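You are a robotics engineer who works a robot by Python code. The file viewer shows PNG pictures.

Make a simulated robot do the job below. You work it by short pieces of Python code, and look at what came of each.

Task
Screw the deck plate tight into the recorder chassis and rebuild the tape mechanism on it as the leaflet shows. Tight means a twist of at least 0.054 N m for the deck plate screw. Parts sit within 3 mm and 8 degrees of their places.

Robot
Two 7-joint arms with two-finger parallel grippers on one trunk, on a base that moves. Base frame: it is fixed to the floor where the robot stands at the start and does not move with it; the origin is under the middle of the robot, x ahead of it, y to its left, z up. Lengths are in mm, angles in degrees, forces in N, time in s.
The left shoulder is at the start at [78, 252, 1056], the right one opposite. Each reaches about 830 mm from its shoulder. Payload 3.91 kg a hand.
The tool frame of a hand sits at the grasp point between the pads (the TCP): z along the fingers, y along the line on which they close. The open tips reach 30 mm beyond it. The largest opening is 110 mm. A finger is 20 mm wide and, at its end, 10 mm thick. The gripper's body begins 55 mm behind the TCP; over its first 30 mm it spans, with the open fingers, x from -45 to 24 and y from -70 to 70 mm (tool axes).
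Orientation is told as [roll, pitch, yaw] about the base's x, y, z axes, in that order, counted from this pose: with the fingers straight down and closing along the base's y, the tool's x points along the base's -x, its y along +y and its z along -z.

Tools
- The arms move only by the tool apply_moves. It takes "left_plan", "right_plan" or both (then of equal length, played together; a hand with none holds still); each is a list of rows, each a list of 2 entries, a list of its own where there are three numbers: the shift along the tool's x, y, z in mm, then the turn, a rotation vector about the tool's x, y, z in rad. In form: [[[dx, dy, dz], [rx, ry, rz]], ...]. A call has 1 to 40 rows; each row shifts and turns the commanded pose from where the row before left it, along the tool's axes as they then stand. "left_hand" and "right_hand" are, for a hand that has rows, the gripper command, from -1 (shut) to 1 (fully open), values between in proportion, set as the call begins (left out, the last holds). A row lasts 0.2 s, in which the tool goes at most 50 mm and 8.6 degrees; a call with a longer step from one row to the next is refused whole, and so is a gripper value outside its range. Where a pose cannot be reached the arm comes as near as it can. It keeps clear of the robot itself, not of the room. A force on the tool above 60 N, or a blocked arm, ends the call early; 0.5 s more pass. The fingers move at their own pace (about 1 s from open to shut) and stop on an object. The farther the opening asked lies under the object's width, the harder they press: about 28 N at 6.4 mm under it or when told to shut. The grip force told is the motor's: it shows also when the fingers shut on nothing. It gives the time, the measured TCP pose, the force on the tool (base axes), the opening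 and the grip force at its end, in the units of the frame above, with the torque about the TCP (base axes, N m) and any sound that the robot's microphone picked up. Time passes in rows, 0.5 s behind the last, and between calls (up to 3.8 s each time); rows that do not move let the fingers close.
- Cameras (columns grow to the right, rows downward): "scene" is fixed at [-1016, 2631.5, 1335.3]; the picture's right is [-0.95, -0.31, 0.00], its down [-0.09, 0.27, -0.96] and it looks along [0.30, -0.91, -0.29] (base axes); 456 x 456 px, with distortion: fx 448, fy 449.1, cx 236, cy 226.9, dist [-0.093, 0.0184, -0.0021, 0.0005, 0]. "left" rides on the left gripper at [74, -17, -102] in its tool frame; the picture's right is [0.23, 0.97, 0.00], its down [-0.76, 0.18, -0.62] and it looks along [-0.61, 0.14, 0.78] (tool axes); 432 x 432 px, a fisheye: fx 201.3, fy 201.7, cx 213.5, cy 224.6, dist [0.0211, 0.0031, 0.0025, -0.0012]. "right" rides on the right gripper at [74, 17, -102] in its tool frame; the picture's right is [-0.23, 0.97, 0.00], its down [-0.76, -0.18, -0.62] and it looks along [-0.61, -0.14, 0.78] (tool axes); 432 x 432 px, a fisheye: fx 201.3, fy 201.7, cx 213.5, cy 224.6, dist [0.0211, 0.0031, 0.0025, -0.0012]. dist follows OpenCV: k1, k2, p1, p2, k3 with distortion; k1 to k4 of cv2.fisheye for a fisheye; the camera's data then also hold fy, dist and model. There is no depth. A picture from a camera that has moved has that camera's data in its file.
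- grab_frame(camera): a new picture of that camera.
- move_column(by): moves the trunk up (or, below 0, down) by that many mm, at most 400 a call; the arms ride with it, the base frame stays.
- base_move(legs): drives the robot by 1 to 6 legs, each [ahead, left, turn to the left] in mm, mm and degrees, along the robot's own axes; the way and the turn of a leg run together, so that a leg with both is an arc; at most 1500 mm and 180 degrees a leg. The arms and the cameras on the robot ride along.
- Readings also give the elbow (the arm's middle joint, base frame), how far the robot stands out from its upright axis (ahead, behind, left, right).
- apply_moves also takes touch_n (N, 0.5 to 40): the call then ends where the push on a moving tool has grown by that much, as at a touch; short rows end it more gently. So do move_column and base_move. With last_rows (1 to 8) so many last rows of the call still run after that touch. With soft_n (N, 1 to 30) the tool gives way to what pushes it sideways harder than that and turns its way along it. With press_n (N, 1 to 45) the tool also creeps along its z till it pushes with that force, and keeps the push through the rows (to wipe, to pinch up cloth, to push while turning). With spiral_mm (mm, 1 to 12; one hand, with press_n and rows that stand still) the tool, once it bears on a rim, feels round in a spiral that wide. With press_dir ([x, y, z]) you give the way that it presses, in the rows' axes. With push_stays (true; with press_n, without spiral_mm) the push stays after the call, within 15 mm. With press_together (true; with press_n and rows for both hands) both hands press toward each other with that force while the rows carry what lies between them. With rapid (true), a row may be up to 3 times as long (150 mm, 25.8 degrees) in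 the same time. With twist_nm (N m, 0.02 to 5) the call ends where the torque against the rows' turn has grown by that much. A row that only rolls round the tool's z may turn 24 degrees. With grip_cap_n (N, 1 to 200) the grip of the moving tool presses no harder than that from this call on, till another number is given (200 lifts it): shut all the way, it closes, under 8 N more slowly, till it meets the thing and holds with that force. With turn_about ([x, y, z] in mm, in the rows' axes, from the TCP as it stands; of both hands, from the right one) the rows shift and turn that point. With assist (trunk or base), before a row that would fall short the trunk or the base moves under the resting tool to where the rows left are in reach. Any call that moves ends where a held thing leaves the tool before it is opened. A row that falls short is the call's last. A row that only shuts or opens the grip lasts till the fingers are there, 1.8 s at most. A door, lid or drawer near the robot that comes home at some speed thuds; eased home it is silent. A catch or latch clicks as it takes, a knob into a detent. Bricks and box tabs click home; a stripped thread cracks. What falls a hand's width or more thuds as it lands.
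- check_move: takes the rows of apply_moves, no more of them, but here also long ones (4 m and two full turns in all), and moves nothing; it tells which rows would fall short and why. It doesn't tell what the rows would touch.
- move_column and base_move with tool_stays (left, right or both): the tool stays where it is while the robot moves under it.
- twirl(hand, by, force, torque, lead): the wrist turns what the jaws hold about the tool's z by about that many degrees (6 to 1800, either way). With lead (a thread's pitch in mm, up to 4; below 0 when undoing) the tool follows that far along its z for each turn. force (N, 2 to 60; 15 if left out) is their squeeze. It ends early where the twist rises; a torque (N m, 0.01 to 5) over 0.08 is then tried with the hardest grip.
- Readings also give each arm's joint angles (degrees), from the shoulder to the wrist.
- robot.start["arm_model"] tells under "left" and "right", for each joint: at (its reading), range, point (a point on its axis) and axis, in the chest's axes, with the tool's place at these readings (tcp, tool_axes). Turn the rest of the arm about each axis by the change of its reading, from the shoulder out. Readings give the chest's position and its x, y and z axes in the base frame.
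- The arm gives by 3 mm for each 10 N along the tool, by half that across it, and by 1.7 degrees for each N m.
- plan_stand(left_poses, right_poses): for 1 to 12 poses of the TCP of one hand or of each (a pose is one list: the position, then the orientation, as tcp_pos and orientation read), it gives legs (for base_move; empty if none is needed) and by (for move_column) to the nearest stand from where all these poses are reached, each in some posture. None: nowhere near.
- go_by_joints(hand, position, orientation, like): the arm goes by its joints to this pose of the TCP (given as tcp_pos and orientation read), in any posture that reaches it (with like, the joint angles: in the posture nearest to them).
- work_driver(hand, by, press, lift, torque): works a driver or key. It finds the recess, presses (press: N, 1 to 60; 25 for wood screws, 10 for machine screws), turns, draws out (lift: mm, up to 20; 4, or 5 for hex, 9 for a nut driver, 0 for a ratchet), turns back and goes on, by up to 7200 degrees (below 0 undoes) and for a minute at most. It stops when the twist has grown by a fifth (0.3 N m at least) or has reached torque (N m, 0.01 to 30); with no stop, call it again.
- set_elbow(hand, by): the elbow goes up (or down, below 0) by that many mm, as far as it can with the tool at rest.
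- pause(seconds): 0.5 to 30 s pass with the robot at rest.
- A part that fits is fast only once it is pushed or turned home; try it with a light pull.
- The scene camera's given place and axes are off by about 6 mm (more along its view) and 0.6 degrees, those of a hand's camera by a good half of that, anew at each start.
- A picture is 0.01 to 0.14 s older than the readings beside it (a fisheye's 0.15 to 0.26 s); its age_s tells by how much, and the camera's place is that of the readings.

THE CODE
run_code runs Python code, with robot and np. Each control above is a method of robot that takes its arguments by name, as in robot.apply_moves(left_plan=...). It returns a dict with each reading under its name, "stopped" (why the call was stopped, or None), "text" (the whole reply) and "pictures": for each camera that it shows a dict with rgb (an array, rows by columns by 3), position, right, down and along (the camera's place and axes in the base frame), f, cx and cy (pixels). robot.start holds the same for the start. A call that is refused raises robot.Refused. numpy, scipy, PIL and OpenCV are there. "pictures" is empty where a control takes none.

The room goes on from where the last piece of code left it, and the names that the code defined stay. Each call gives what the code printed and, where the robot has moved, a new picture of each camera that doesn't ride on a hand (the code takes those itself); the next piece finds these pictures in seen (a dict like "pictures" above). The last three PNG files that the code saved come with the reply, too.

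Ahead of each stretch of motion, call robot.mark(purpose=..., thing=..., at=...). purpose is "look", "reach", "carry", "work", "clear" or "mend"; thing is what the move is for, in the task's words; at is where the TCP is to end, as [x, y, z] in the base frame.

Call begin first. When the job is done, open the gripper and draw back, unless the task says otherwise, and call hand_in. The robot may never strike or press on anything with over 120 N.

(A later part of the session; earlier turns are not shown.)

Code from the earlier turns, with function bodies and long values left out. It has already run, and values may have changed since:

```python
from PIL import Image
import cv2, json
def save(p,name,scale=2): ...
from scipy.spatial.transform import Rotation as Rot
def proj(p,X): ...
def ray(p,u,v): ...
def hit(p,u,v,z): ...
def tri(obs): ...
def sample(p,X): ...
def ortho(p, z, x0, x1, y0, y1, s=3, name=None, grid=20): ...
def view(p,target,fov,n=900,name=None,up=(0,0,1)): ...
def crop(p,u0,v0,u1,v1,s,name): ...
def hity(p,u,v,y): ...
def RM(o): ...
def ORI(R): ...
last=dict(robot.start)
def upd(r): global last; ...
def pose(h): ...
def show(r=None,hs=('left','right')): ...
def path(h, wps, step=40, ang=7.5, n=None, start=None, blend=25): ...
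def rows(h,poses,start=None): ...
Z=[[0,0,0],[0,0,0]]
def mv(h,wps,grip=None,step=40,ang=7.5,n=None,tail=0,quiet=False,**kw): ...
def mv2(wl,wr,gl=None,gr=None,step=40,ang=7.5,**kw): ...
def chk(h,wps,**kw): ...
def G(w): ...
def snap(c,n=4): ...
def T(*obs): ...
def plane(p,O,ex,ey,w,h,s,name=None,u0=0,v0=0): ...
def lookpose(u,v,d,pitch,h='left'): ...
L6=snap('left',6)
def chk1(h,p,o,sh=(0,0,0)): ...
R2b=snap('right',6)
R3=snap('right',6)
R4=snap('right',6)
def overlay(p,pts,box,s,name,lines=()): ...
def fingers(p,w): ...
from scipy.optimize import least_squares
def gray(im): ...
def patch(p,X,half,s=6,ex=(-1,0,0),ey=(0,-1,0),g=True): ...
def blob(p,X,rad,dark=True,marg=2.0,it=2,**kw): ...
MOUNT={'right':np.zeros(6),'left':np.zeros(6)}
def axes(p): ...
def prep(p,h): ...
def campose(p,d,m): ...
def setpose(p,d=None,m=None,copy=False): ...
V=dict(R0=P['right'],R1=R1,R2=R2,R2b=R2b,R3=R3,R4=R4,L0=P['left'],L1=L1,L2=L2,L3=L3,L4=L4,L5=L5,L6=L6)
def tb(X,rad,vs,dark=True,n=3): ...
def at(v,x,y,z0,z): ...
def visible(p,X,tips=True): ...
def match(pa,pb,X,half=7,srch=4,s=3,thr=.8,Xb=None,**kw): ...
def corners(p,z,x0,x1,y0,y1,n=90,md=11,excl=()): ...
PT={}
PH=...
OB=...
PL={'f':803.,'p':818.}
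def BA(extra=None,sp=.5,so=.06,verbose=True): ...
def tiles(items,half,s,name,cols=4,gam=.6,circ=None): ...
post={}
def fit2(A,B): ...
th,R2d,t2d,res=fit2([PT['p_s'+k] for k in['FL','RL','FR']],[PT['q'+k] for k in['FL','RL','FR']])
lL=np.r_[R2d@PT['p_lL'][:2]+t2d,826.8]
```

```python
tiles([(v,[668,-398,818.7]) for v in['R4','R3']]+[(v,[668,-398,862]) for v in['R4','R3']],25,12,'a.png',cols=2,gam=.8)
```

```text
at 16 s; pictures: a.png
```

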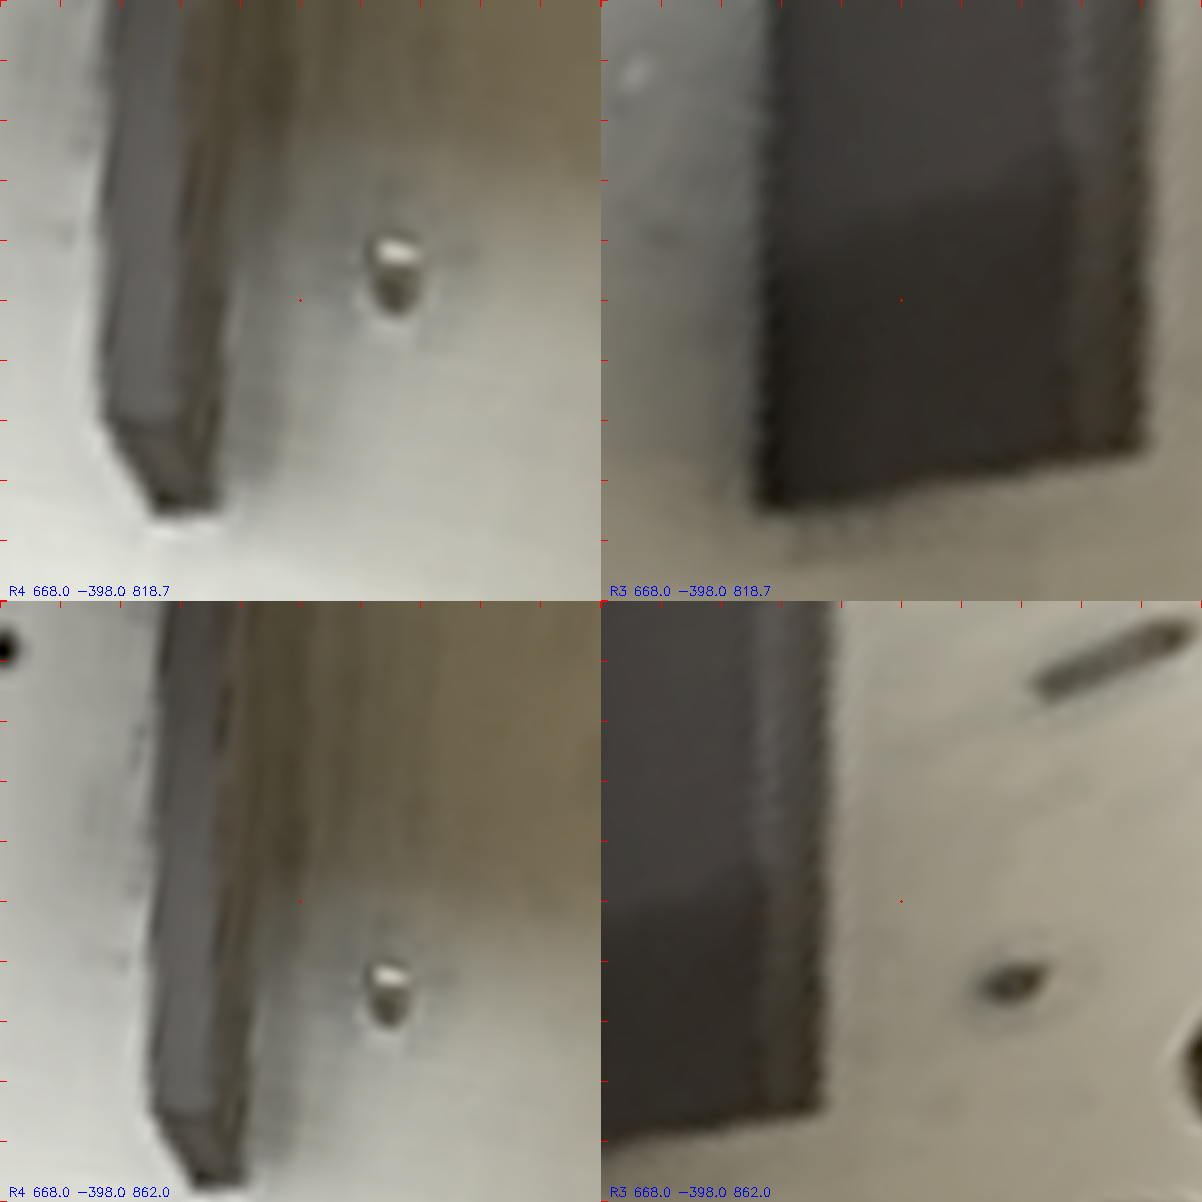

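```python
REF={}
for v,k,m in OB:
    if k not in REF: REF[k]=(v,hit(V[v],*m,PT[k][2]))
HALF={('p_'+k):v[2]+3 for k,v in PH.items()}
cur={'right':V['R4']['tcp'],'left':V['L6']['tcp']}
def rd(h): return np.array(last[h+'_tcp_pos'],float),RM(last[h+'_orientation'])
def pose(h): return cur[h]
def mix(a,b,w): return a[0]+w*(b[0]-a[0]),a[1]@Rot.from_rotvec(w*Rot.from_matrix(a[1].T@b[1]).as_rotvec()).as_matrix()
def mv(h,wps,grip=None,step=40,ang=7.5,n=None,tail=0,head=0,quiet=False,**kw):
    ps=path(h,wps,step,ang,n) if wps else []
    rw=[Z]*head+rows(h,ps)+[Z]*tail
    a={h+'_plan':rw}
    if grip is not None: a[h+'_hand']=grip
    r=upd(robot.apply_moves(**a,**kw))
    tg=ps[-1] if ps else cur[h]; m=rd(h); d=np.linalg.norm(tg[0]-cur[h][0]); e=np.linalg.norm(m[0]-tg[0])
    cur[h]=m if (r['stopped'] or e>4 or 'press_n' in kw) else mix(tg,m,.5 if d>60 else .15)
    if not quiet:
        show(r,(h,)); print('  est',cur[h][0].round(1),ORI(cur[h][1]).round(2),'elbow',r.get(h+'_elbow'),'j',r.get(h+'_joint angles'))
        ex=[l for l in r['text'].split('\n') if not l.startswith(('time','left_','right_','trunk','robot x','stands','chest'))]
        if ex: print('  ',ex)
    return r
def snap(c,n=4):
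    ps=[robot.grab_frame(camera=c)['pictures'][c] for _ in range(n)]
    p=dict(ps[-1]); p['rgb']=np.mean([np.asarray(q['rgb'],float) for q in ps],0).round().astype(np.uint8)
    if c!='scene':
        p['tcp']=rd(c); prep(p,c); p['open']=last[c+'_opening']
    return p
def find(p,keys,T=None,srch=4,thr=.75):
    out=[]
    for k in keys:
        v,X=REF[k]; X=hit(V[v],*proj(V[v],X)[0],PT[k][2]) if False else PT[k]
        kw={};Xb=X
        if T is not None:
            Xb=T[1]@X+T[0];kw=dict(ex=T[1]@[-1,0,0],ey=T[1]@[0,-1,0])
        m=match(V[v],p,X,half=HALF.get(k,7),srch=srch,thr=thr,Xb=Xb,**kw)
        if m is not None: out.append((k,m))
    return out
def loc(p,pref='f',name=None,setcur=True,keys=None):
    keys=keys or [k for k in REF if k[0] in pref]
    for srch in(4,2):
        ob=find(p,keys,srch=srch)
        if len(ob)<3: print('loc: too few',len(ob));return p
        X=np.array([PT[k] for k,_ in ob]);U=np.array([m for _,m in ob])
        def f(d):
            e=(proj(setpose(p,d,copy=True),X)-U)/.2; n=np.linalg.norm(e,axis=1,keepdims=True)+1e-9
            return np.r_[(e*np.sqrt(4*np.log1p(n*n/4))/n).ravel(),d/[.8,.8,.8,.06,.06,.06]]
        d0=least_squares(lambda d:np.r_[(proj(setpose(p,d,copy=True),X)-U).ravel()/.5,d/[.8,.8,.8,.06,.06,.06]],p['d'],loss='soft_l1').x
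        setpose(p,least_squares(f,d0).x)
    e=np.linalg.norm(proj(p,X)-U,axis=1)
    print('loc',len(ob),'med',np.median(e).round(2),'d',p['d'].round(2),'tcp',p['tcp'][0].round(2),ORI(p['tcp'][1]).round(2),'vs est',(p['tcp'][0]-cur[p['h']][0]).round(2))
    if setcur: cur[p['h']]=p['tcp']
    if name: V[name]=p; OB.extend((name,k,m) for (k,m),ee in zip(ob,e) if ee<1.2)
    return p
robot.mark(purpose='reach',thing='deck plate',at=[657.5,-388.4,854])
r=mv('right',[([657.5,-388.4,899],[0,0,-1.2])],grip=G(12),step=20,tail=2)
R5=snap('right');loc(R5,'fp','R5')
L=[([650.3,-388.3,862],[740,-390.1,862]),([650.3,-388.3,862],[650.3,-388.3,819])]
overlay(R5,[],(130,110,290,260),6,'a.png',fingers(R5,R5['open'])+L);save(R5,'b.png')
```

```text
t 17.4 stopped: None
  right [658.2, -386.3, 898.5] [-0.4, -0.2, -1.4] F [0.0, -0.4, -0.3] T [0.01, 0.01, 0.0] open 11.4 grip 0.1
  est [ 657.8 -387.4  898.8] [-0.2 -0.1 -1.3] elbow [363.1, -477.2, 1055.2] j [125.3, 98.6, -85.6, 121.1, -87.1, 96.1, -156.0]
   ["right joints allow a turn about the tool's z of: [320.0, -10.0]"]
loc: too few 0
at 17 s; pictures: scene, a.png, b.png
```

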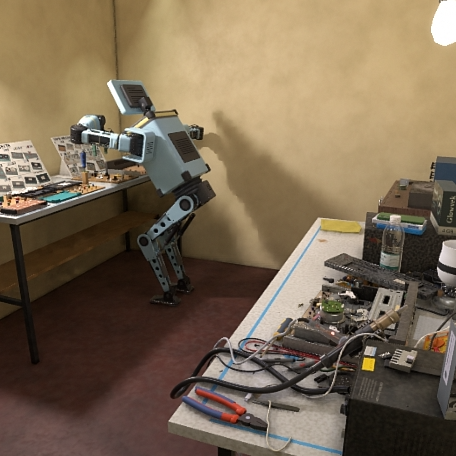

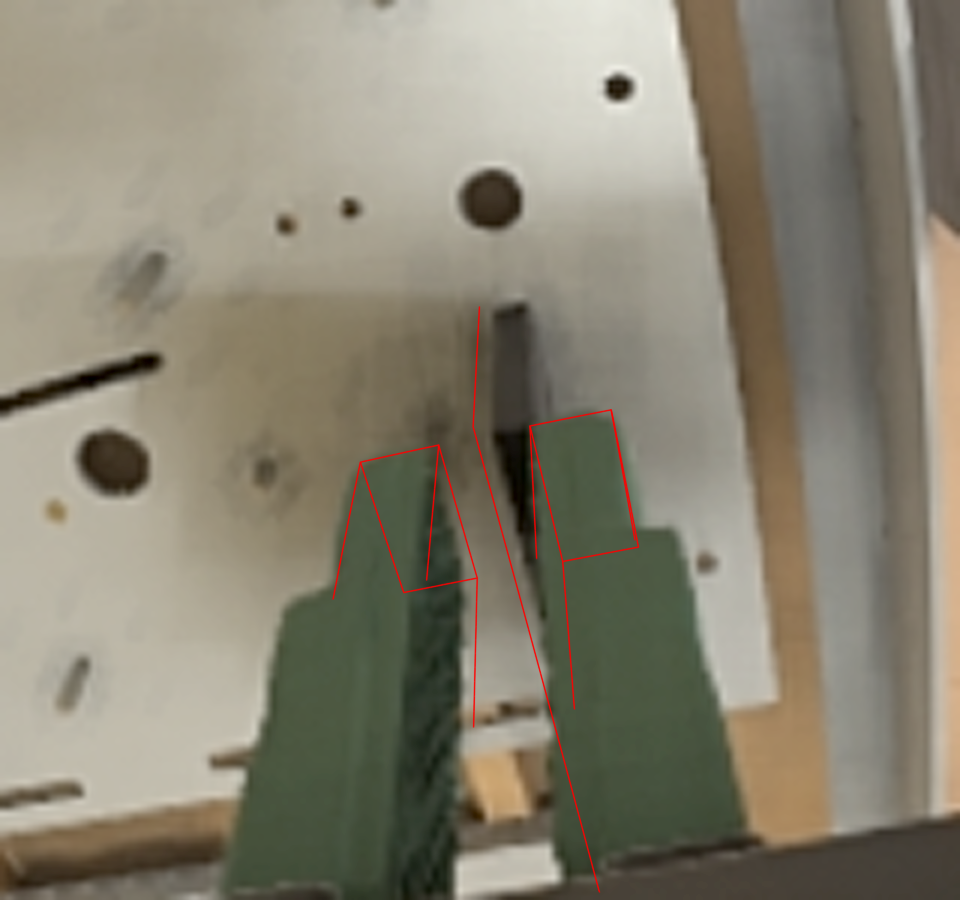

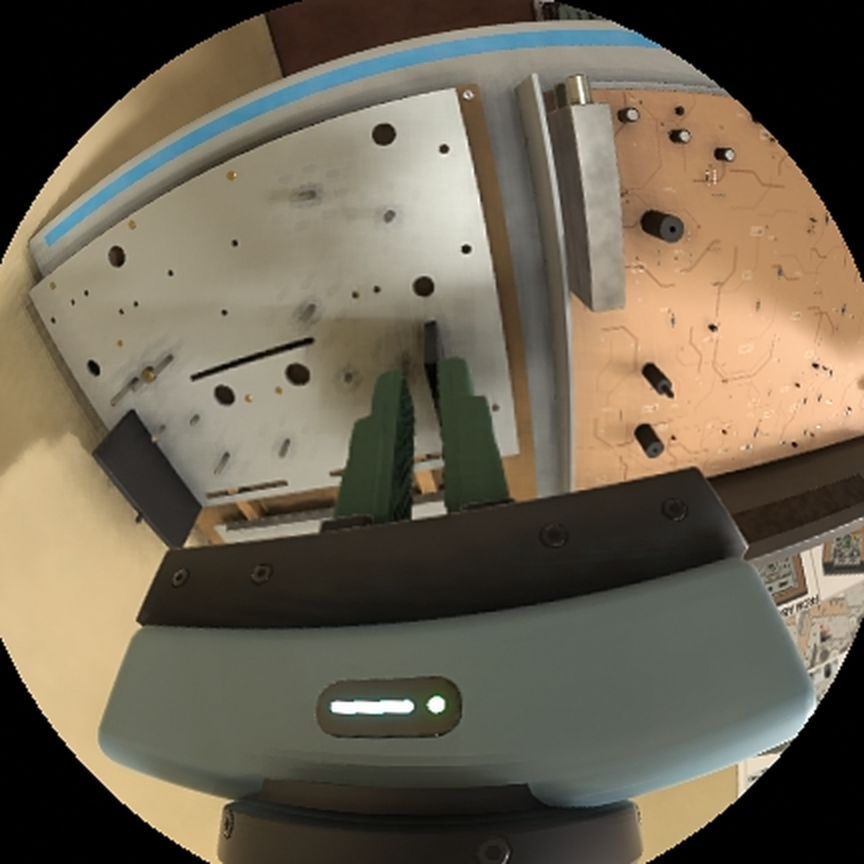

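```python
print(R5['raw'][0],ORI(R5['raw'][1]),robot.grab_frame(camera='right')['pictures']['right']['position'])
ob=find(R5,[k for k in REF if k[0] in 'fp'],srch=9)
for k,m in ob: print(k,PT[k].round(),(hit(R5,*m,PT[k][2])-PT[k]).round(1)[:2])
```

```text
[ 658.63512961 -386.38962818  898.46015578] [-0.34995823 -0.15021771 -1.33730832] [ 585.3 -367.3 1000.2]
f3 [ 686. -229.  807.] [2.  7.4]
f8 [ 741. -139.  807.] [2.3 8.1]
f17 [ 686. -152.  807.] [1.1 5.7]
f19 [ 758. -105.  807.] [2.6 6.5]
f20 [ 701. -170.  807.] [1.2 5.3]
f21 [ 630. -196.  807.] [1.  5.2]
f22 [ 684. -104.  807.] [1.9 6. ]
f23 [ 655. -179.  807.] [1.4 5.7]
f24 [ 768. -168.  807.] [1.5 5.5]
f31 [691. -89. 807.] [1.  5.1]
f34 [ 726. -212.  807.] [1.4 5.1]
f35 [ 663. -225.  807.] [1.2 5.1]
f37 [ 738. -239.  807.] [0.9 5.5]
f38 [ 634. -184.  807.] [1.1 5.1]
f42 [ 718. -165.  807.] [1.  5.4]
f44 [ 781. -169.  807.] [2.1 6.1]
f47 [ 687. -128.  807.] [1.1 5.3]
f51 [ 709. -123.  807.] [1.5 5.4]
f53 [ 714. -214.  807.] [1.5 5. ]
f55 [ 656. -207.  807.] [1.2 4.9]
f58 [ 642. -148.  807.] [1.2 5.1]
f61 [ 704. -202.  807.] [1.2 5.4]
f64 [ 646. -134.  807.] [1.  5.2]
f67 [ 698. -248.  807.] [1.4 5.3]
f69 [ 762. -213.  807.] [1.5 4.7]
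f70 [ 740. -204.  807.] [1.4 5.6]
f73 [ 725. -185.  807.] [1.1 5.8]
f76 [ 642. -243.  807.] [0.7 5.7]
f80 [754. -68. 807.] [1.6 4.6]
f83 [ 679. -288.  807.] [1.4 5.4]
f88 [733. -72. 807.] [1.1 4.8]
p_sFL [ 575. -363.  819.] [1.1 4.9]
p_sRL [ 706. -366.  819.] [1.5 5.5]
p_sFR [ 570. -606.  819.] [1.4 4.6]
p_lL [ 620. -364.  819.] [1.2 4.9]
p_b1 [ 562. -385.  819.] [1.1 4.9]
p_b2 [ 633. -387.  819.] [1.1 4.9]
p_b3 [ 659. -462.  819.] [1.4 4.8]
p_b4 [ 658. -511.  819.] [1.4 4.7]
p_b5 [ 561. -533.  819.] [1.4 4.8]
p_b6 [ 611. -595.  819.] [1.4 4.9]
p_e1 [ 628. -408.  819.] [1.3 4.8]
p_e2 [ 628. -418.  819.] [1.2 4.6]
p_d1 [ 615. -486.  819.] [1.5 4.5]
p_d2 [ 585. -465.  819.] [1.3 4.7]
p_d3 [ 584. -505.  819.] [1.3 4.6]
p_a1 [ 589. -536.  819.] [1.5 4.8]
p_a2 [ 589. -548.  819.] [1.5 4.8]
p_m1 [ 569. -567.  819.] [1.3 4.8]
p_m2 [ 568. -581.  819.] [1.4 4.9]
at 17 s; pictures: none, as the robot has not moved
```

```python
AM=robot.start['arm_model']
def fk(h,q,cp=None,ca=None):
    m=AM[h];R=np.eye(3);t=np.zeros(3);el=None
    for i in range(7):
        a=np.array(m['axis'][i]);a=a/np.linalg.norm(a);pt=np.array(m['point'][i])
        if i==3: el=R@pt+t
        Ri=Rot.from_rotvec(a*np.radians(q[i]-m['at'][i])).as_matrix()
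        t=t+R@(pt-Ri@pt);R=R@Ri
    C=np.array(ca or last['chest axes']).T;cp=np.array(cp or last['chest position'])
    return cp+C@(R@np.array(m['tcp'])+t),C@R@np.array(m['tool_axes']).T,cp+C@el
print({k:v for k,v in last.items() if k not in('text','arm_model','pictures')})
t,R,e=fk('right',last['right_joint angles']);print(t,ORI(R),e)
t,R,e=fk('right',[125.4, 93.0, -78.8, 108.9, -85.3, 103.3, -163.5]);print(t,ORI(R),e)
t,R,e=fk('right',[133.7, 62.2, -83.8, 124.7, -76.5, 100.0, -116.0],[368.0, 107.7, 1066.1]);print(t,ORI(R),e)
t,R,e=fk('right',robot.start['right_joint angles'],robot.start['chest position']);print(t,ORI(R),e)
L6b=snap('left');print(L6b['raw'][0],L6['raw'][0])
print([ (hit(L6b,*m,803)-X).round(1)[:2] for X in [np.array([x,y,803.]) for x,y in[(685,100),(756,217),(688,211),(780,163)]] for m in [match(L6,L6b,X,half=14,srch=8,thr=.6)] if m is not None])
```

```text
{'stopped': None, 'time': 17.4, 'left_tcp_pos': [768.7, 169.0, 983.5], 'left_orientation': [0.1, -0.3, 0.2], 'left_wrist_force': [-0.3, -0.9, 0.1], 'left_torque': [0.03, 0.0, 0.0], 'left_opening': 109.8, 'left_grasp_force': 0.0, 'left_joint angles': [132.5, 22.7, -80.7, 103.2, 101.5, -100.6, 82.4], 'left_elbow': [697.6, 464.0, 1112.2], 'right_tcp_pos': [658.2, -386.3, 898.5], 'right_orientation': [-0.4, -0.2, -1.4], 'right_wrist_force': [0.0, -0.4, -0.3], 'right_torque': [0.01, 0.01, 0.0], 'right_opening': 11.4, 'right_grasp_force': 0.1, 'right_joint angles': [125.3, 98.6, -85.6, 121.1, -87.1, 96.1, -156.0], 'right_elbow': [363.1, -477.2, 1055.2], 'trunk travel left (down, up)': [-319.0, 196.0], 'robot x, y, heading': [307.5, 106.7, 0.1], 'stands out': [507.0, 313.0, 415.0, 649.0], 'chest position': [368.0, 109.1, 1063.4], 'chest axes': [[0.8409, 0.0001, -0.5413], [-0.0001, 1.0, 0.0], [0.5413, 0.0001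, 0.8409]], "left joints allow a turn about the tool's z of": [240.0, -100.0], "right joints allow a turn about the tool's z of": [320.0, -10.0], 'left_mean force': [-0.04, 0.09, -0.02], 'right_mean force': [-0.19, 0.18, -0.77]}
[ 658.27536941 -387.56903913  898.28081222] [-0.32428869 -0.13792638 -1.37410397] [ 364.62192091 -476.39955332 1054.02024437]
[ 690.64143209 -420.52373125  940.83925034] [ 0.19949761  0.26271854 -0.03701293] [ 396.58190824 -476.74617792 1058.98017938]
[ 720.75481715 -166.68261306  963.11582646] [ 0.05659205  0.09603706 -0.01993617] [ 562.55958668 -424.71344849 1092.92108693]
[ 341.87423177 -131.57655558 1165.12624183] [-0.02151947  0.1430942  -0.04575514] [ 335.72598091 -402.15178564 1207.01499782]
[768.92431635 168.80195345 983.67580338] [769.02316044 168.64918925 983.56599213]
[array([-0.2,  0.4]), array([-0.1,  0.3]), array([-0.1,  0.2]), array([0.1, 0.3])]
at 17 s; pictures: none, as the robot has not moved
```

```python
def loc(p,pref='f',name=None,setcur=True,keys=None,wide=9):
    keys=keys or [k for k in REF if k[0] in pref]
    W=np.array([3,3,3,.1,.1,.1])
    for srch in(wide,2):
        ob=find(p,keys,srch=srch)
        if len(ob)<3: print('loc: too few',len(ob));return p
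        X=np.array([PT[k] for k,_ in ob]);U=np.array([m for _,m in ob])
        def f(d):
            e=(proj(setpose(p,d,copy=True),X)-U)/.2; n=np.linalg.norm(e,axis=1,keepdims=True)+1e-9
            return np.r_[(e*np.sqrt(4*np.log1p(n*n/4))/n).ravel(),d/W]
        d0=least_squares(lambda d:np.r_[(proj(setpose(p,d,copy=True),X)-U).ravel()/.5,d/W],p['d'],loss='soft_l1').x
        setpose(p,least_squares(f,d0).x)
    e=np.linalg.norm(proj(p,X)-U,axis=1)
    print('loc',len(ob),'med',np.median(e).round(2),'d',p['d'].round(2),'tcp',p['tcp'][0].round(2),ORI(p['tcp'][1]).round(2),'vs est',(p['tcp'][0]-cur[p['h']][0]).round(2))
    if setcur: cur[p['h']]=p['tcp']
    if name: V[name]=p; OB.extend((name,k,m) for (k,m),ee in zip(ob,e) if ee<1.2)
    return p
loc(R5,'fp',setcur=False)
R5b=snap('right');loc(R5b,'fp',setcur=False);print(R5b['age_s'],R5['age_s'],R4['age_s'],R3['age_s'])
```

```text
loc 48 med 0.12 d [-1.11 -4.91 -0.29 -0.02  0.07 -0.05] tcp [ 657.53 -391.3   898.17] [-0.37 -0.08 -1.39] vs est [-0.32 -3.95 -0.58]
loc 47 med 0.12 d [-1.11 -4.91 -0.28 -0.02  0.06 -0.05] tcp [ 657.52 -391.3   898.18] [-0.37 -0.09 -1.39] vs est [-0.33 -3.95 -0.57]
0.228 0.228 0.241 0.238
at 17 s; pictures: none, as the robot has not moved
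```

```python
a=ortho(R4,797,490,620,-650,-280,s=3.5,grid=20);b=ortho(R5,797,490,620,-650,-280,s=3.5,grid=20)
Image.fromarray(np.vstack([a,b])).save('a.png')
for k,m in find(L6b,[k for k in REF if k[0]=='f'],srch=8): print(k,PT[k].round(),(hit(L6b,*m,PT[k][2])-PT[k]).round(1)[:2])
```

```text
f1 [ 727. -123.  807.] [-1.  -1.9]
f4 [ 731. -111.  807.] [-0.9 -1.7]
f6 [796. -98. 807.] [-0.4 -2.5]
f8 [ 741. -139.  807.] [-0.7 -3.3]
f13 [ 762. -130.  807.] [ 0.  -0.4]
f14 [685. -62. 807.] [-0.8 -0.3]
f16 [735. -15. 807.] [-0.9 -0.5]
f19 [ 758. -105.  807.] [ 0.3 -0.8]
f24 [ 768. -168.  807.] [ 0.4 -0.2]
f25 [ 789. -193.  807.] [ 0.4 -0.8]
f29 [749. -54. 807.] [-0.6 -0.7]
f31 [691. -89. 807.] [-0.3 -0.5]
f40 [719. -24. 807.] [-0.7  0.5]
f43 [ 748. -116.  807.] [-0.2 -0.3]
f49 [712. -40. 807.] [-0.4  0.2]
f50 [698. -40. 807.] [-0.5  0.2]
f52 [744. -88. 807.] [-0.4  0.2]
f56 [727. -40. 807.] [-0.5  0.3]
f66 [698. -52. 807.] [-0.3  0.1]
f80 [754. -68. 807.] [-0.2 -0.1]
f88 [733. -72. 807.] [-0.4  0.1]
at 17 s; pictures: a.png
```

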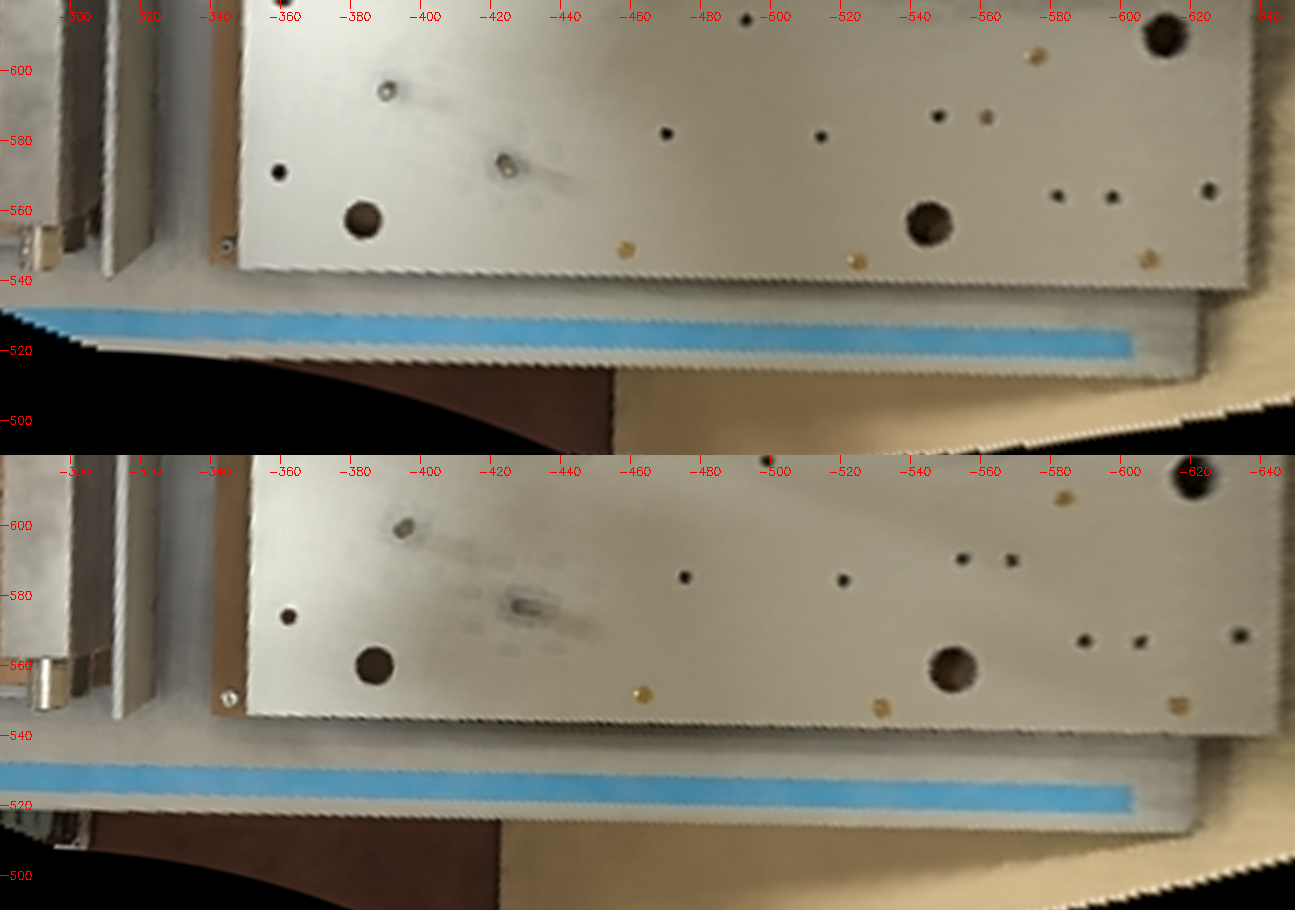

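```python
import inspect
loc(R5,'fp','R5')
loc(L6b,'f','L6b',wide=4)
SP={'R2':3,'R3':4,'R4':4,'R1':3,'L1':3,'L6':3}
def BA(extra=None,sp=.5,so=.06,verbose=True):
    vs=sorted({o[0] for o in OB});ks=sorted({o[1] for o in OB});pls=sorted(PL)
    vi={v:12+6*i for i,v in enumerate(vs)};n=12+6*len(vs);pi={k:n+i for i,k in enumerate(pls)};n+=len(pls);ki={}
    for k in ks: ki[k]=n;n+=2 if k[0] in PL else 3
    x=np.zeros(n);x[:6]=MOUNT['right'];x[6:12]=MOUNT['left']
    for v in vs:x[vi[v]:vi[v]+6]=V[v]['d']
    for k in pls:x[pi[k]]=PL[k]
    for k in ks:
        m=2 if k[0] in PL else 3;x[ki[k]:ki[k]+m]=PT[k][:m]
    by={v:[o for o in OB if o[0]==v] for v in vs}
    idx={v:np.array([[ki[o[1]],ki[o[1]]+1,pi[o[1][0]] if o[1][0] in PL else ki[o[1]]+2] for o in by[v]]) for v in vs}
    uv={v:np.array([o[2] for o in by[v]]) for v in vs}
    mi=lambda v:0 if V[v]['h']=='right' else 6
    def rv(x,v):
        q=setpose(V[v],x[vi[v]:vi[v]+6],x[mi(v):mi(v)+6],copy=True)
        return ((proj(q,x[idx[v]])-uv[v])/.2).ravel()
    pw=np.array([2,2,2,.3,.3,.3]*2+sum([[SP.get(v,sp)]*3+[so*(3 if v in SP else 1)]*3 for v in vs],[]))
    for it in range(8):
        H=np.zeros((n,n));g=np.zeros(n)
        for v in vs:
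            r0=rv(x,v);J=np.zeros((len(r0),n))
            for j in list(range(mi(v),mi(v)+6))+list(range(vi[v],vi[v]+6)):
                y=x.copy();y[j]+=1e-3;J[:,j]=(rv(y,v)-r0)/1e-3
            q=setpose(V[v],x[vi[v]:vi[v]+6],x[mi(v):mi(v)+6],copy=True);X=x[idx[v]];u0=proj(q,X)
            for a in range(3):
                dd=(proj(q,X+np.eye(3)[a]*1e-3)-u0)/1e-3/.2
                for b in range(2):J[np.arange(len(X))*2+b,idx[v][:,a]]+=dd[:,b]
            e=np.repeat(np.linalg.norm(r0.reshape(-1,2),axis=1),2);w=1/(1+(e/(2 if it>1 else 8))**2)
            H+=J.T@(J*w[:,None]);g+=J.T@(r0*w)
        m=len(pw);H[:m,:m]+=np.diag(1/pw**2);g[:m]+=x[:m]/pw**2
        if extra:
            r0=extra(x[:6],x[6:12]);J=np.array([(extra(*(x[:12]+1e-3*e).reshape(2,6))-r0)/1e-3 for e in np.eye(12)]).T
            H[:12,:12]+=J.T@J;g[:12]+=J.T@r0
        x-=np.linalg.solve(H+1e-6*np.eye(n),g)
    C=np.sqrt(np.diag(np.linalg.inv(H+1e-6*np.eye(n))))
    MOUNT['right']=x[:6].copy();MOUNT['left']=x[6:12].copy()
    for v in vs:V[v]['d']=x[vi[v]:vi[v]+6].copy()
    for v in V:setpose(V[v])
    for k in pls:PL[k]=x[pi[k]]
    for k in ks:PT[k]=np.r_[x[ki[k]:ki[k]+2],PL[k[0]]] if k[0] in PL else x[ki[k]:ki[k]+3].copy()
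    print('mountR',x[:6].round(2),C[:6].round(2));print('mountL',x[6:12].round(2),C[6:12].round(2));print({k:(round(float(PL[k]),2),round(float(C[pi[k]]),2)) for k in pls})
    if verbose:
        for v in vs:print(v,len(by[v]),'med px',round(float(np.median(np.linalg.norm(rv(x,v).reshape(-1,2),axis=1))*.2),2),V[v]['d'].round(2))
BA()
print([PT['q'+k].round(2) for k in['FL','RL','FR','RR']],[PT['p_s'+k].round(2) for k in['FL','RL','FR']])
```

```text
loc 48 med 0.12 d [-1.11 -4.91 -0.29 -0.02  0.07 -0.05] tcp [ 657.53 -391.29  898.17] [-0.37 -0.08 -1.39] vs est [-0.32 -3.94 -0.58]
loc 21 med 0.15 d [ 1.05 -1.36 -1.57  0.01 -0.01 -0.13] tcp [769.97 167.44 982.11] [ 0.1  -0.33  0.05] vs est [ 0.63 -1.03 -1.47]
mountR [-0.18 -0.01 -0.91 -0.28 -0.13 -0.39] [1.56 1.52 1.57 0.06 0.06 0.1 ]
mountL [-0.25 -0.12  1.04  0.05  0.1   0.33] [1.56 1.53 1.57 0.16 0.19 0.13]
{'f': (809.47, 1.64), 'p': (821.15, 1.65), 'q': (829.37, 1.65)}
L1 28 med px 0.19 [-1.24  2.02 -0.35 -0.08  0.    0.11]
L6 6 med px 0.07 [ 0.43 -0.4  -0.2  -0.03  0.01 -0.02]
L6b 21 med px 0.14 [ 0.04 -0.05 -0.05  0.01  0.   -0.02]
R0 17 med px 0.24 [ 0.61 -0.08 -0.02 -0.02 -0.04  0.04]
R1 40 med px 0.24 [-0.3   1.6   0.1  -0.03 -0.05  0.03]
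R2 84 med px 0.1 [ 0.28  1.21 -1.21  0.03  0.01  0.02]
R2b 78 med px 0.08 [-0.33  0.99  0.12  0.06 -0.01  0.02]
R3 82 med px 0.1 [1.35 3.71 0.22 0.09 0.05 0.  ]
R4 60 med px 0.11 [-0.03  5.04 -0.43  0.05  0.07 -0.02]
R5 48 med px 0.11 [-0.31 -1.12 -0.   -0.04  0.04 -0.05]
[array([627.71, -25.22, 829.37]), array([757.39, -27.65, 829.37]), array([ 623.28, -265.19,  829.37]), array([ 752.93, -267.63,  829.37])] [array([ 576.01, -359.23,  821.15]), array([ 705.77, -361.56,  821.15]), array([ 571.68, -599.91,  821.15])]
at 17 s; pictures: none, as the robot has not moved
```

```python
cur['right']=R5['tcp'];print(cur['right'][0],ORI(cur['right'][1]))
def ftiles(items,name,s=14,half=14):
    ims=[]
    for p,w in items:
        t,R=p['tcp'];row=[]
        for sg in(-1,1):
            X=t+R@np.array([0,sg*(w/2+3),30.])
            im,_=patch(p,X,half,s,ex=R@[1,0,0],ey=R@[0,-1,0],g=False);im=(255*(im/255.)**.7).astype(np.uint8).copy();c=im.shape[0]//2
            f=lambda x,y:(int(round((c-(y-sg*(w/2+3))*s)*16)),int(round((c+x*s)*16)))
            cv2.polylines(im,[np.array([f(10,sg*w/2),f(10,sg*(w/2+10)),f(-10,sg*(w/2+10)),f(-10,sg*w/2)])],True,(255,0,0),1,cv2.LINE_AA,4)
            row.append(im)
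        ims.append(np.hstack(row[::-1]))
    Image.fromarray(np.vstack(ims)).save(name)
ftiles([(R5,11.4),(R4,69.7),(R2b,109.8)],'a.png')
def pl(x,y,z=None):
    # old R4-frame plate coordinates are not used again; helper on the map
    pass
tiles([('R5',[660,-383,821.15]),('R3',[660,-383,821.15]),('R4',[660,-383,821.15])],18,12,'b.png',cols=3,gam=.8)
T((R4,497,403),(R3,277,428))
```

```text
[ 658.32108409 -387.50484786  898.45800255] [-0.38991647 -0.11307004 -1.3834179 ]
[ 740.2 -385.3  864. ] [0.57, 0.57]
at 17 s; pictures: a.png, b.png
```

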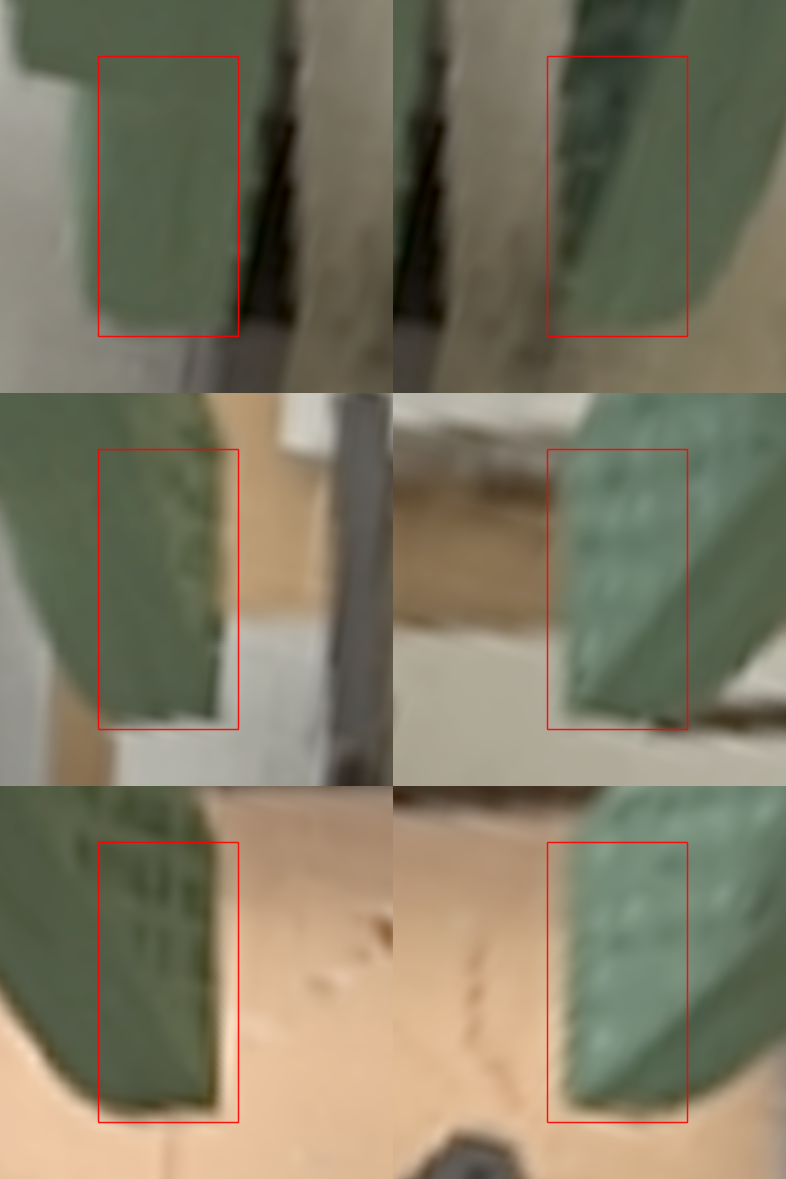

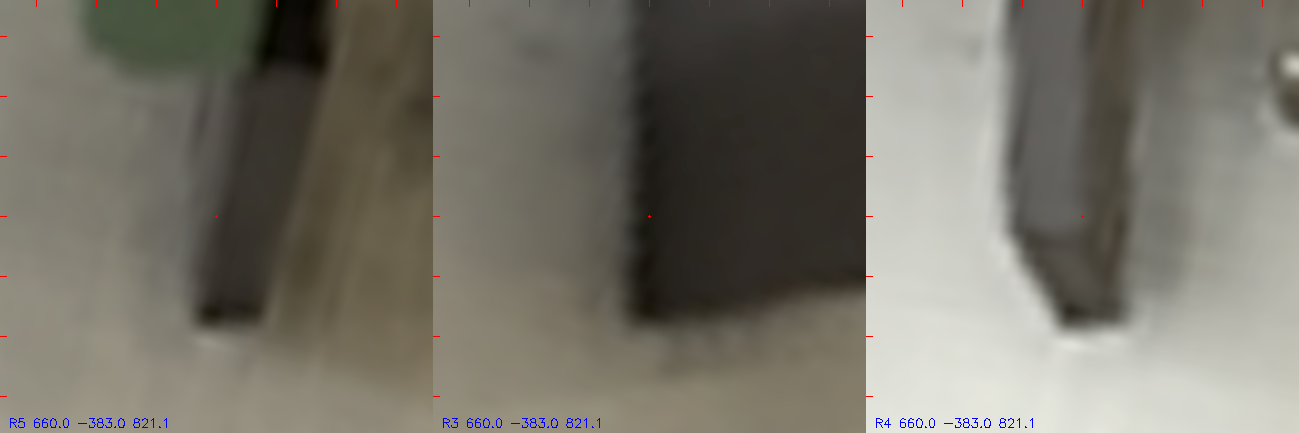

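```python
def extra(mr,ml):
    return np.array([mr[1]/.25,(mr[2]-.1)/.8,(mr[0]+.485*(mr[2]+.91)*0+.0)/.7])
BA(extra,verbose=False);cur['right']=R5['tcp']
r=mv('right',[([658,-384.1,897],[0,0,-1.05]),([658,-384.1,856],None)],step=10,touch_n=6,tail=1)
R6=snap('right');loc(R6,'fp')
overlay(R6,[],(130,110,290,260),6,'a.png');
```

```text
mountR [-0.03 -0.   -0.11 -0.28 -0.13 -0.38] [0.64 0.25 0.71 0.06 0.06 0.09]
mountL [-0.19 -0.1   1.53  0.02  0.11  0.33] [1.26 1.08 1.29 0.16 0.19 0.13]
{'f': (808.68, 0.9), 'p': (820.35, 0.9), 'q': (828.58, 0.91)}
t 19.9 stopped: stopped in row 7 (right hand): the force on the tool changed by as much as was asked; the commanded pose now lies on the row's line, as far along as the tool got
  right [658.6, -386.6, 863.6] [0.2, 0.0, -0.9] F [-1.0, -1.0, -0.1] T [0.0, 0.01, 0.02] open 11.4 grip 0.0
  est [ 658.6 -386.6  863.6] [ 0.2 -0.  -0.9] elbow [362.9, -475.9, 1053.0] j [121.0, 98.7, -88.4, 121.1, -89.7, 89.6, -156.7]
   ["right joints allow a turn about the tool's z of: [320.0, -10.0]", "stopped in row 7 (right hand): the force on the tool changed by as much as was asked; the commanded pose now lies on the row's line, as far along as the tool got"]
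loc 33 med 0.25 d [-0.14 -0.26 -0.75  0.05  0.04 -0.08] tcp [ 659.62 -386.83  862.54] [ 0.23  0.11 -0.93] vs est [ 1.02 -0.23 -1.06]
at 20 s; pictures: scene, a.png
```

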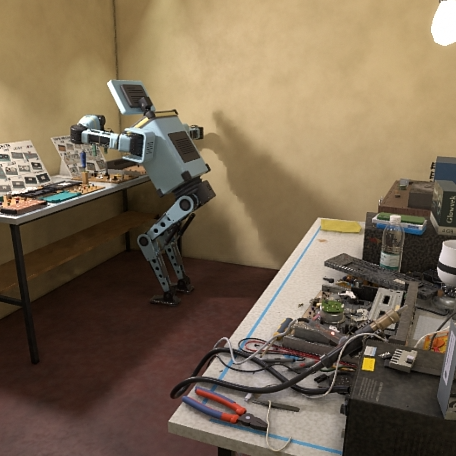

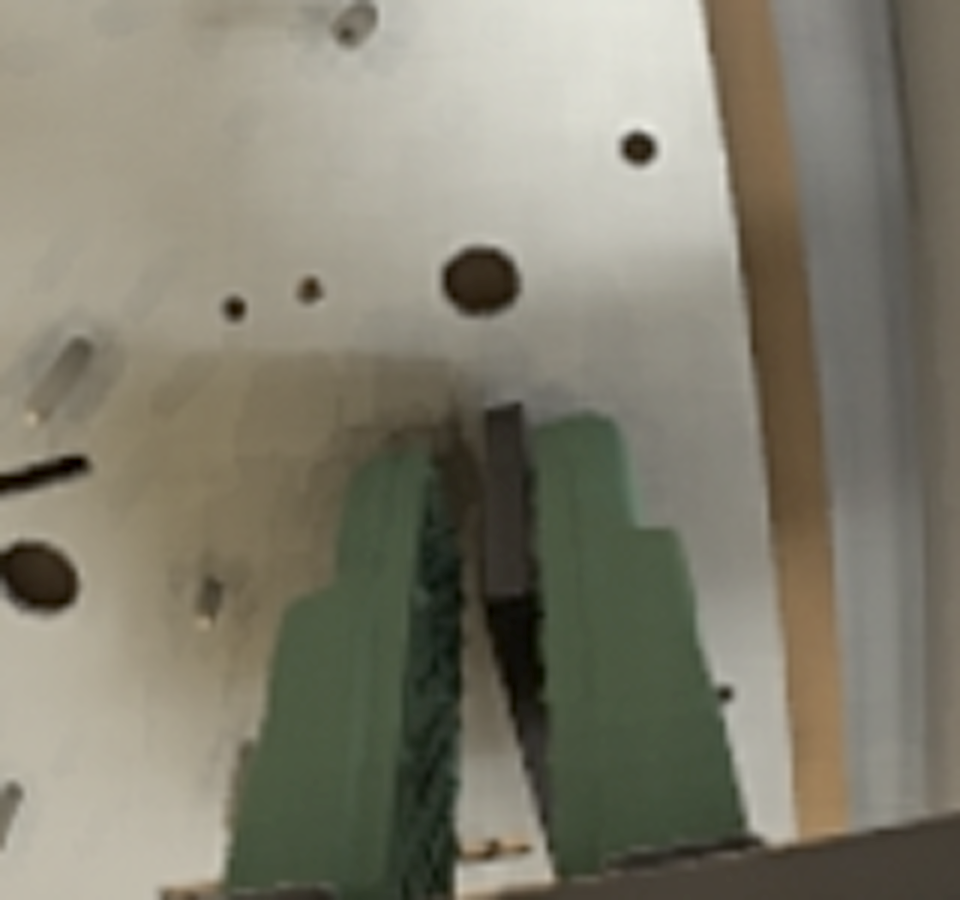

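```python
print(find(R6,['p_b2','p_lL','p_b3','p_b1']) and [(k,(hit(R6,*m,PT[k][2])-PT[k]).round(1)[:2]) for k,m in find(R6,['p_b2','p_lL','p_b3','p_b1','p_sFL'])])
r=mv('right',[([657.8,-384.0,864],[0,0,-1.05]),([657.8,-384.0,856],None)],step=3,touch_n=5,tail=3)
R7=snap('right');loc(R7,'fp')
r=upd(robot.pause(seconds=1));show(r,('right',))
R7b=snap('right');loc(R7b,'fp')
overlay(R7b,[],(130,110,290,260),6,'a.png');
```

```text
[('p_b2', array([ 1.3, -0.1])), ('p_lL', array([1.6, 0. ])), ('p_b3', array([ 0.7, -0.5])), ('p_b1', array([1.2, 0.5])), ('p_sFL', array([1.5, 0.3]))]
t 21.7 stopped: None
  right [657.2, -382.4, 857.2] [-0.3, -0.1, -0.8] F [0.6, -0.8, 0.5] T [0.01, 0.04, 0.01] open 11.4 grip 0.0
  est [ 657.7 -383.8  856.2] [-0.04 -0.02 -1.01] elbow [363.7, -473.7, 1052.3] j [120.0, 99.0, -88.8, 122.5, -90.8, 88.5, -155.6]
   ["right joints allow a turn about the tool's z of: [320.0, -10.0]"]
loc 31 med 0.31 d [-0.6  -0.1  -0.52  0.07  0.05 -0.09] tcp [ 656.58 -382.32  856.01] [-0.23 -0.02 -0.88] vs est [-1.13  1.44 -0.17]
t 22.7 stopped: None
  right [657.3, -382.4, 857.3] [-0.3, -0.1, -0.9] F [0.2, -0.8, -0.5] T [-0.01, 0.01, -0.01] open 11.4 grip 0.0
loc 31 med 0.29 d [-0.64 -0.15 -0.43  0.08  0.03 -0.06] tcp [ 656.6  -382.43  856.21] [-0.23 -0.05 -0.9 ] vs est [ 0.02 -0.11  0.2 ]
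at 23 s; pictures: scene, a.png
```

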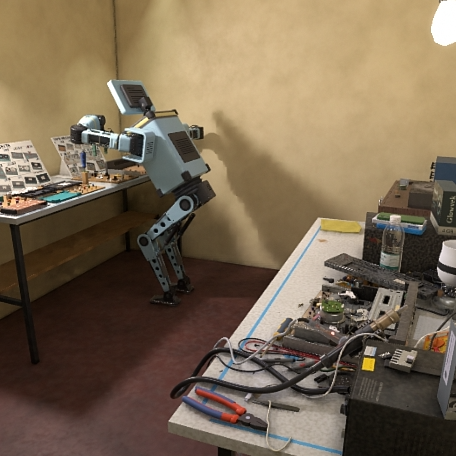

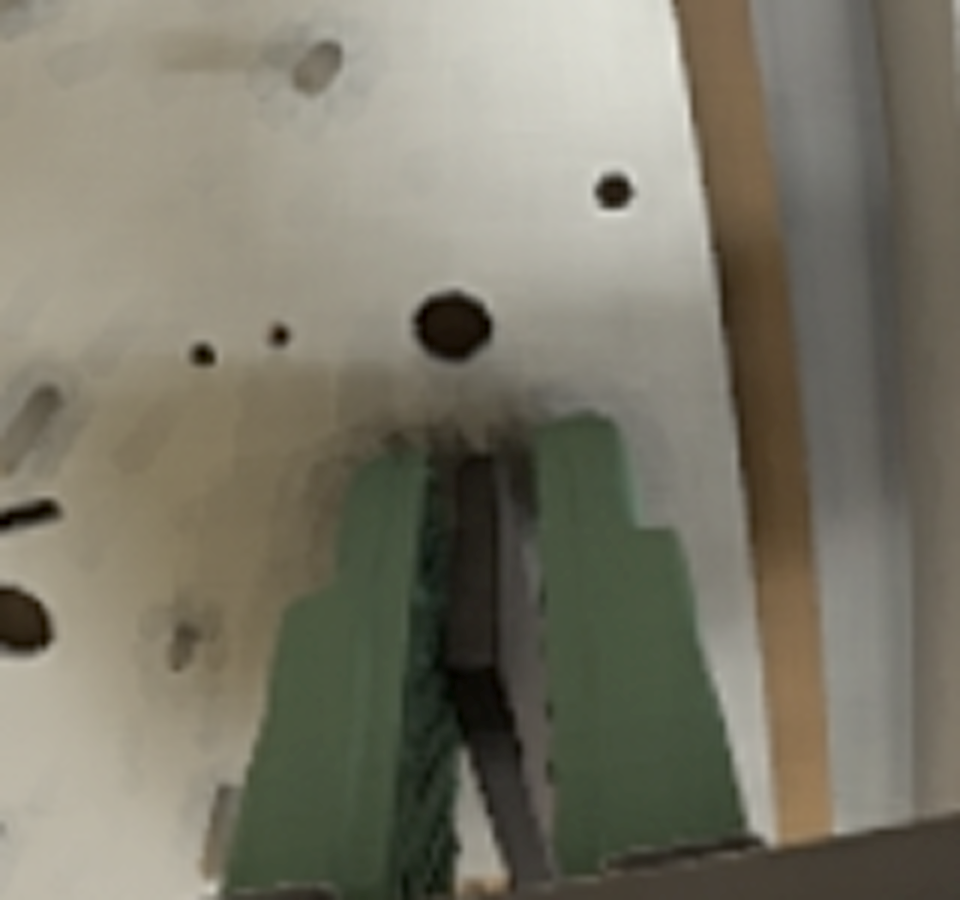

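```python
r=mv('right',[],grip=-1,tail=3)
robot.mark(purpose='carry',thing='deck plate',at=[710,-50,866])
t,R=pose('right')
r=mv('right',[(t+[0,3,14],None),(t+[0,6,30],None)],step=5,tail=3)
R8=snap('right');loc(R8,'f');save(R8,'a.png')
```

```text
t 23.7 stopped: None
  right [657.1, -382.8, 857.3] [0.0, -0.3, -1.1] F [0.1, -0.8, -0.7] T [0.06, -0.01, -0.07] open 5.7 grip 27.6
  est [ 656.7 -382.5  856.4] [-0.19 -0.09 -0.93] elbow [362.5, -478.1, 1055.6] j [120.1, 99.1, -88.8, 122.4, -90.5, 88.4, -155.7]
   ["right joints allow a turn about the tool's z of: [320.0, -10.0]"]
t 26.2 stopped: None
  right [658.8, -377.0, 887.2] [-0.2, -0.2, -1.0] F [0.7, 0.6, -5.7] T [0.62, 0.0, 0.02] open 5.7 grip 28.4
  est [ 657.  -376.6  886.5] [-0.19 -0.11 -0.94] elbow [367.4, -477.9, 1057.5] j [121.6, 98.4, -84.3, 123.0, -87.6, 93.7, -154.3]
   ["right joints allow a turn about the tool's z of: [320.0, -10.0]"]
loc 30 med 0.16 d [ 0.    1.21 -0.6  -0.05  0.06  0.04] tcp [ 658.06 -375.76  886.69] [-0.24 -0.01 -0.94] vs est [1.06 0.8  0.19]
at 26 s; pictures: scene, a.png
```

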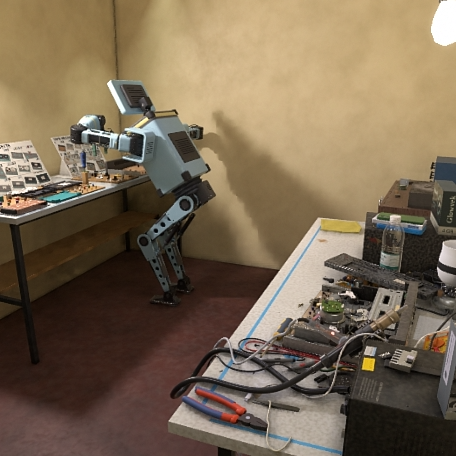

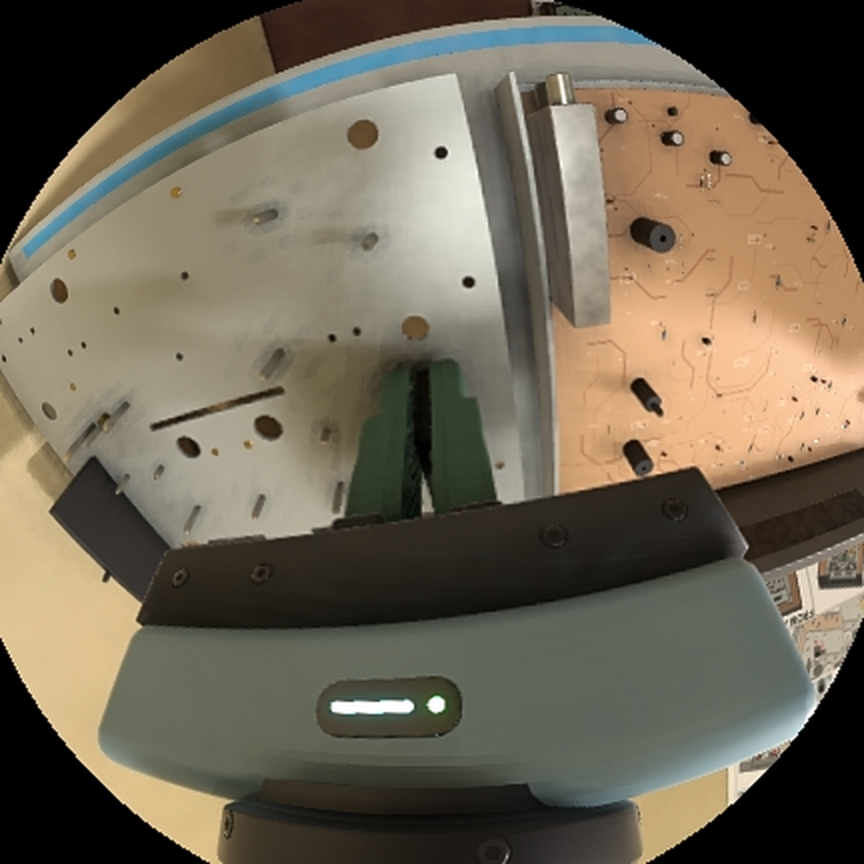

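```python
PK=[k for k in REF if k.startswith('p_')]
PM={k:PT[k].copy() for k in PK}
def plate_pose(p,T0,srch=(6,2),keys=None):
    T=T0
    for s_ in srch:
        ob=find(p,keys or PK,T=T,srch=s_,thr=.7)
        X=np.array([PT[k] for k,_ in ob]);U=np.array([m for _,m in ob]);Xw=X@T[1].T+T[0];c=Xw.mean(0)
        def ap(d): 
            R=Rot.from_rotvec(np.radians(d[3:])).as_matrix();return R@(T[0]-c)+c+d[:3],R@T[1]
        def f(d):
            t,R=ap(d);return (proj(p,X@R.T+t)-U).ravel()
        o=least_squares(f,np.zeros(6),loss='cauchy',f_scale=.4);T=ap(o.x)
    print('plate',[(k[2:],round(float(e),1)) for (k,_),e in zip(ob,np.linalg.norm(o.fun.reshape(-1,2),axis=1))],'rot',Rot.from_matrix(T[1]).as_euler('xyz',degrees=True).round(2))
    return T
T8=plate_pose(R8,(np.array([2,8,30.]),np.eye(3)))
t,R=R8['tcp'];TH=(R.T@(T8[0]-t),R.T@T8[1])   # plate map -> tool
th,R2d,t2d,res=fit2([PT['p_s'+k] for k in['FL','RL','FR']],[PT['q'+k] for k in['FL','RL','FR']]);print(th,t2d,res)
Rg=Rot.from_euler('z',th,degrees=True).as_matrix()
def plate_goal(dz,TH):
    tg=np.r_[t2d,PL['q']+3-PL['p']+dz]   # plate top 3 mm above posts
    R=Rg@TH[1].T;return tg-R@TH[0],R
g=plate_goal(0,TH);print(g[0],ORI(g[1]),PL)
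# tuner / side wall heights
T((R8,537,107),(R3,306,80));T((R8,511,72),(R3,291,66));T((R8,662,414),(R2b,279,312))
```

```text
plate [('sFL', 0.1), ('sRL', 0.5), ('lL', 0.1), ('b1', 0.1), ('b2', 0.2), ('b3', 0.1), ('b4', 0.1), ('b5', 0.1), ('b6', 0.2), ('e1', 0.2), ('e2', 0.3), ('d1', 0.2), ('d2', 0.1), ('d3', 0.2), ('a1', 0.2), ('a2', 0.1), ('m1', 0.2), ('m2', 0.1)] rot [-0.06  0.01  0.18]
-0.05884676795618878 [ 52.10223071 334.84893988] [[ 0.03  0.24]
 [ 0.09  0.2 ]
 [-0.12 -0.44]]
[707.1770625  -49.89384175 867.15279458] [-0.18140858 -0.02355178 -1.18068049] {'f': np.float64(808.6795212415407), 'p': np.float64(820.3472854637806), 'q': np.float64(828.5772383282647)}
[ 565.8 -313.3  835.2] [1.36, 1.36]
[ 552.3 -319.1  830.2] [0.2, 0.2]
[ 708.  -259.5  829.3] [6.36, 6.36]
at 26 s; pictures: none, as the robot has not moved
```

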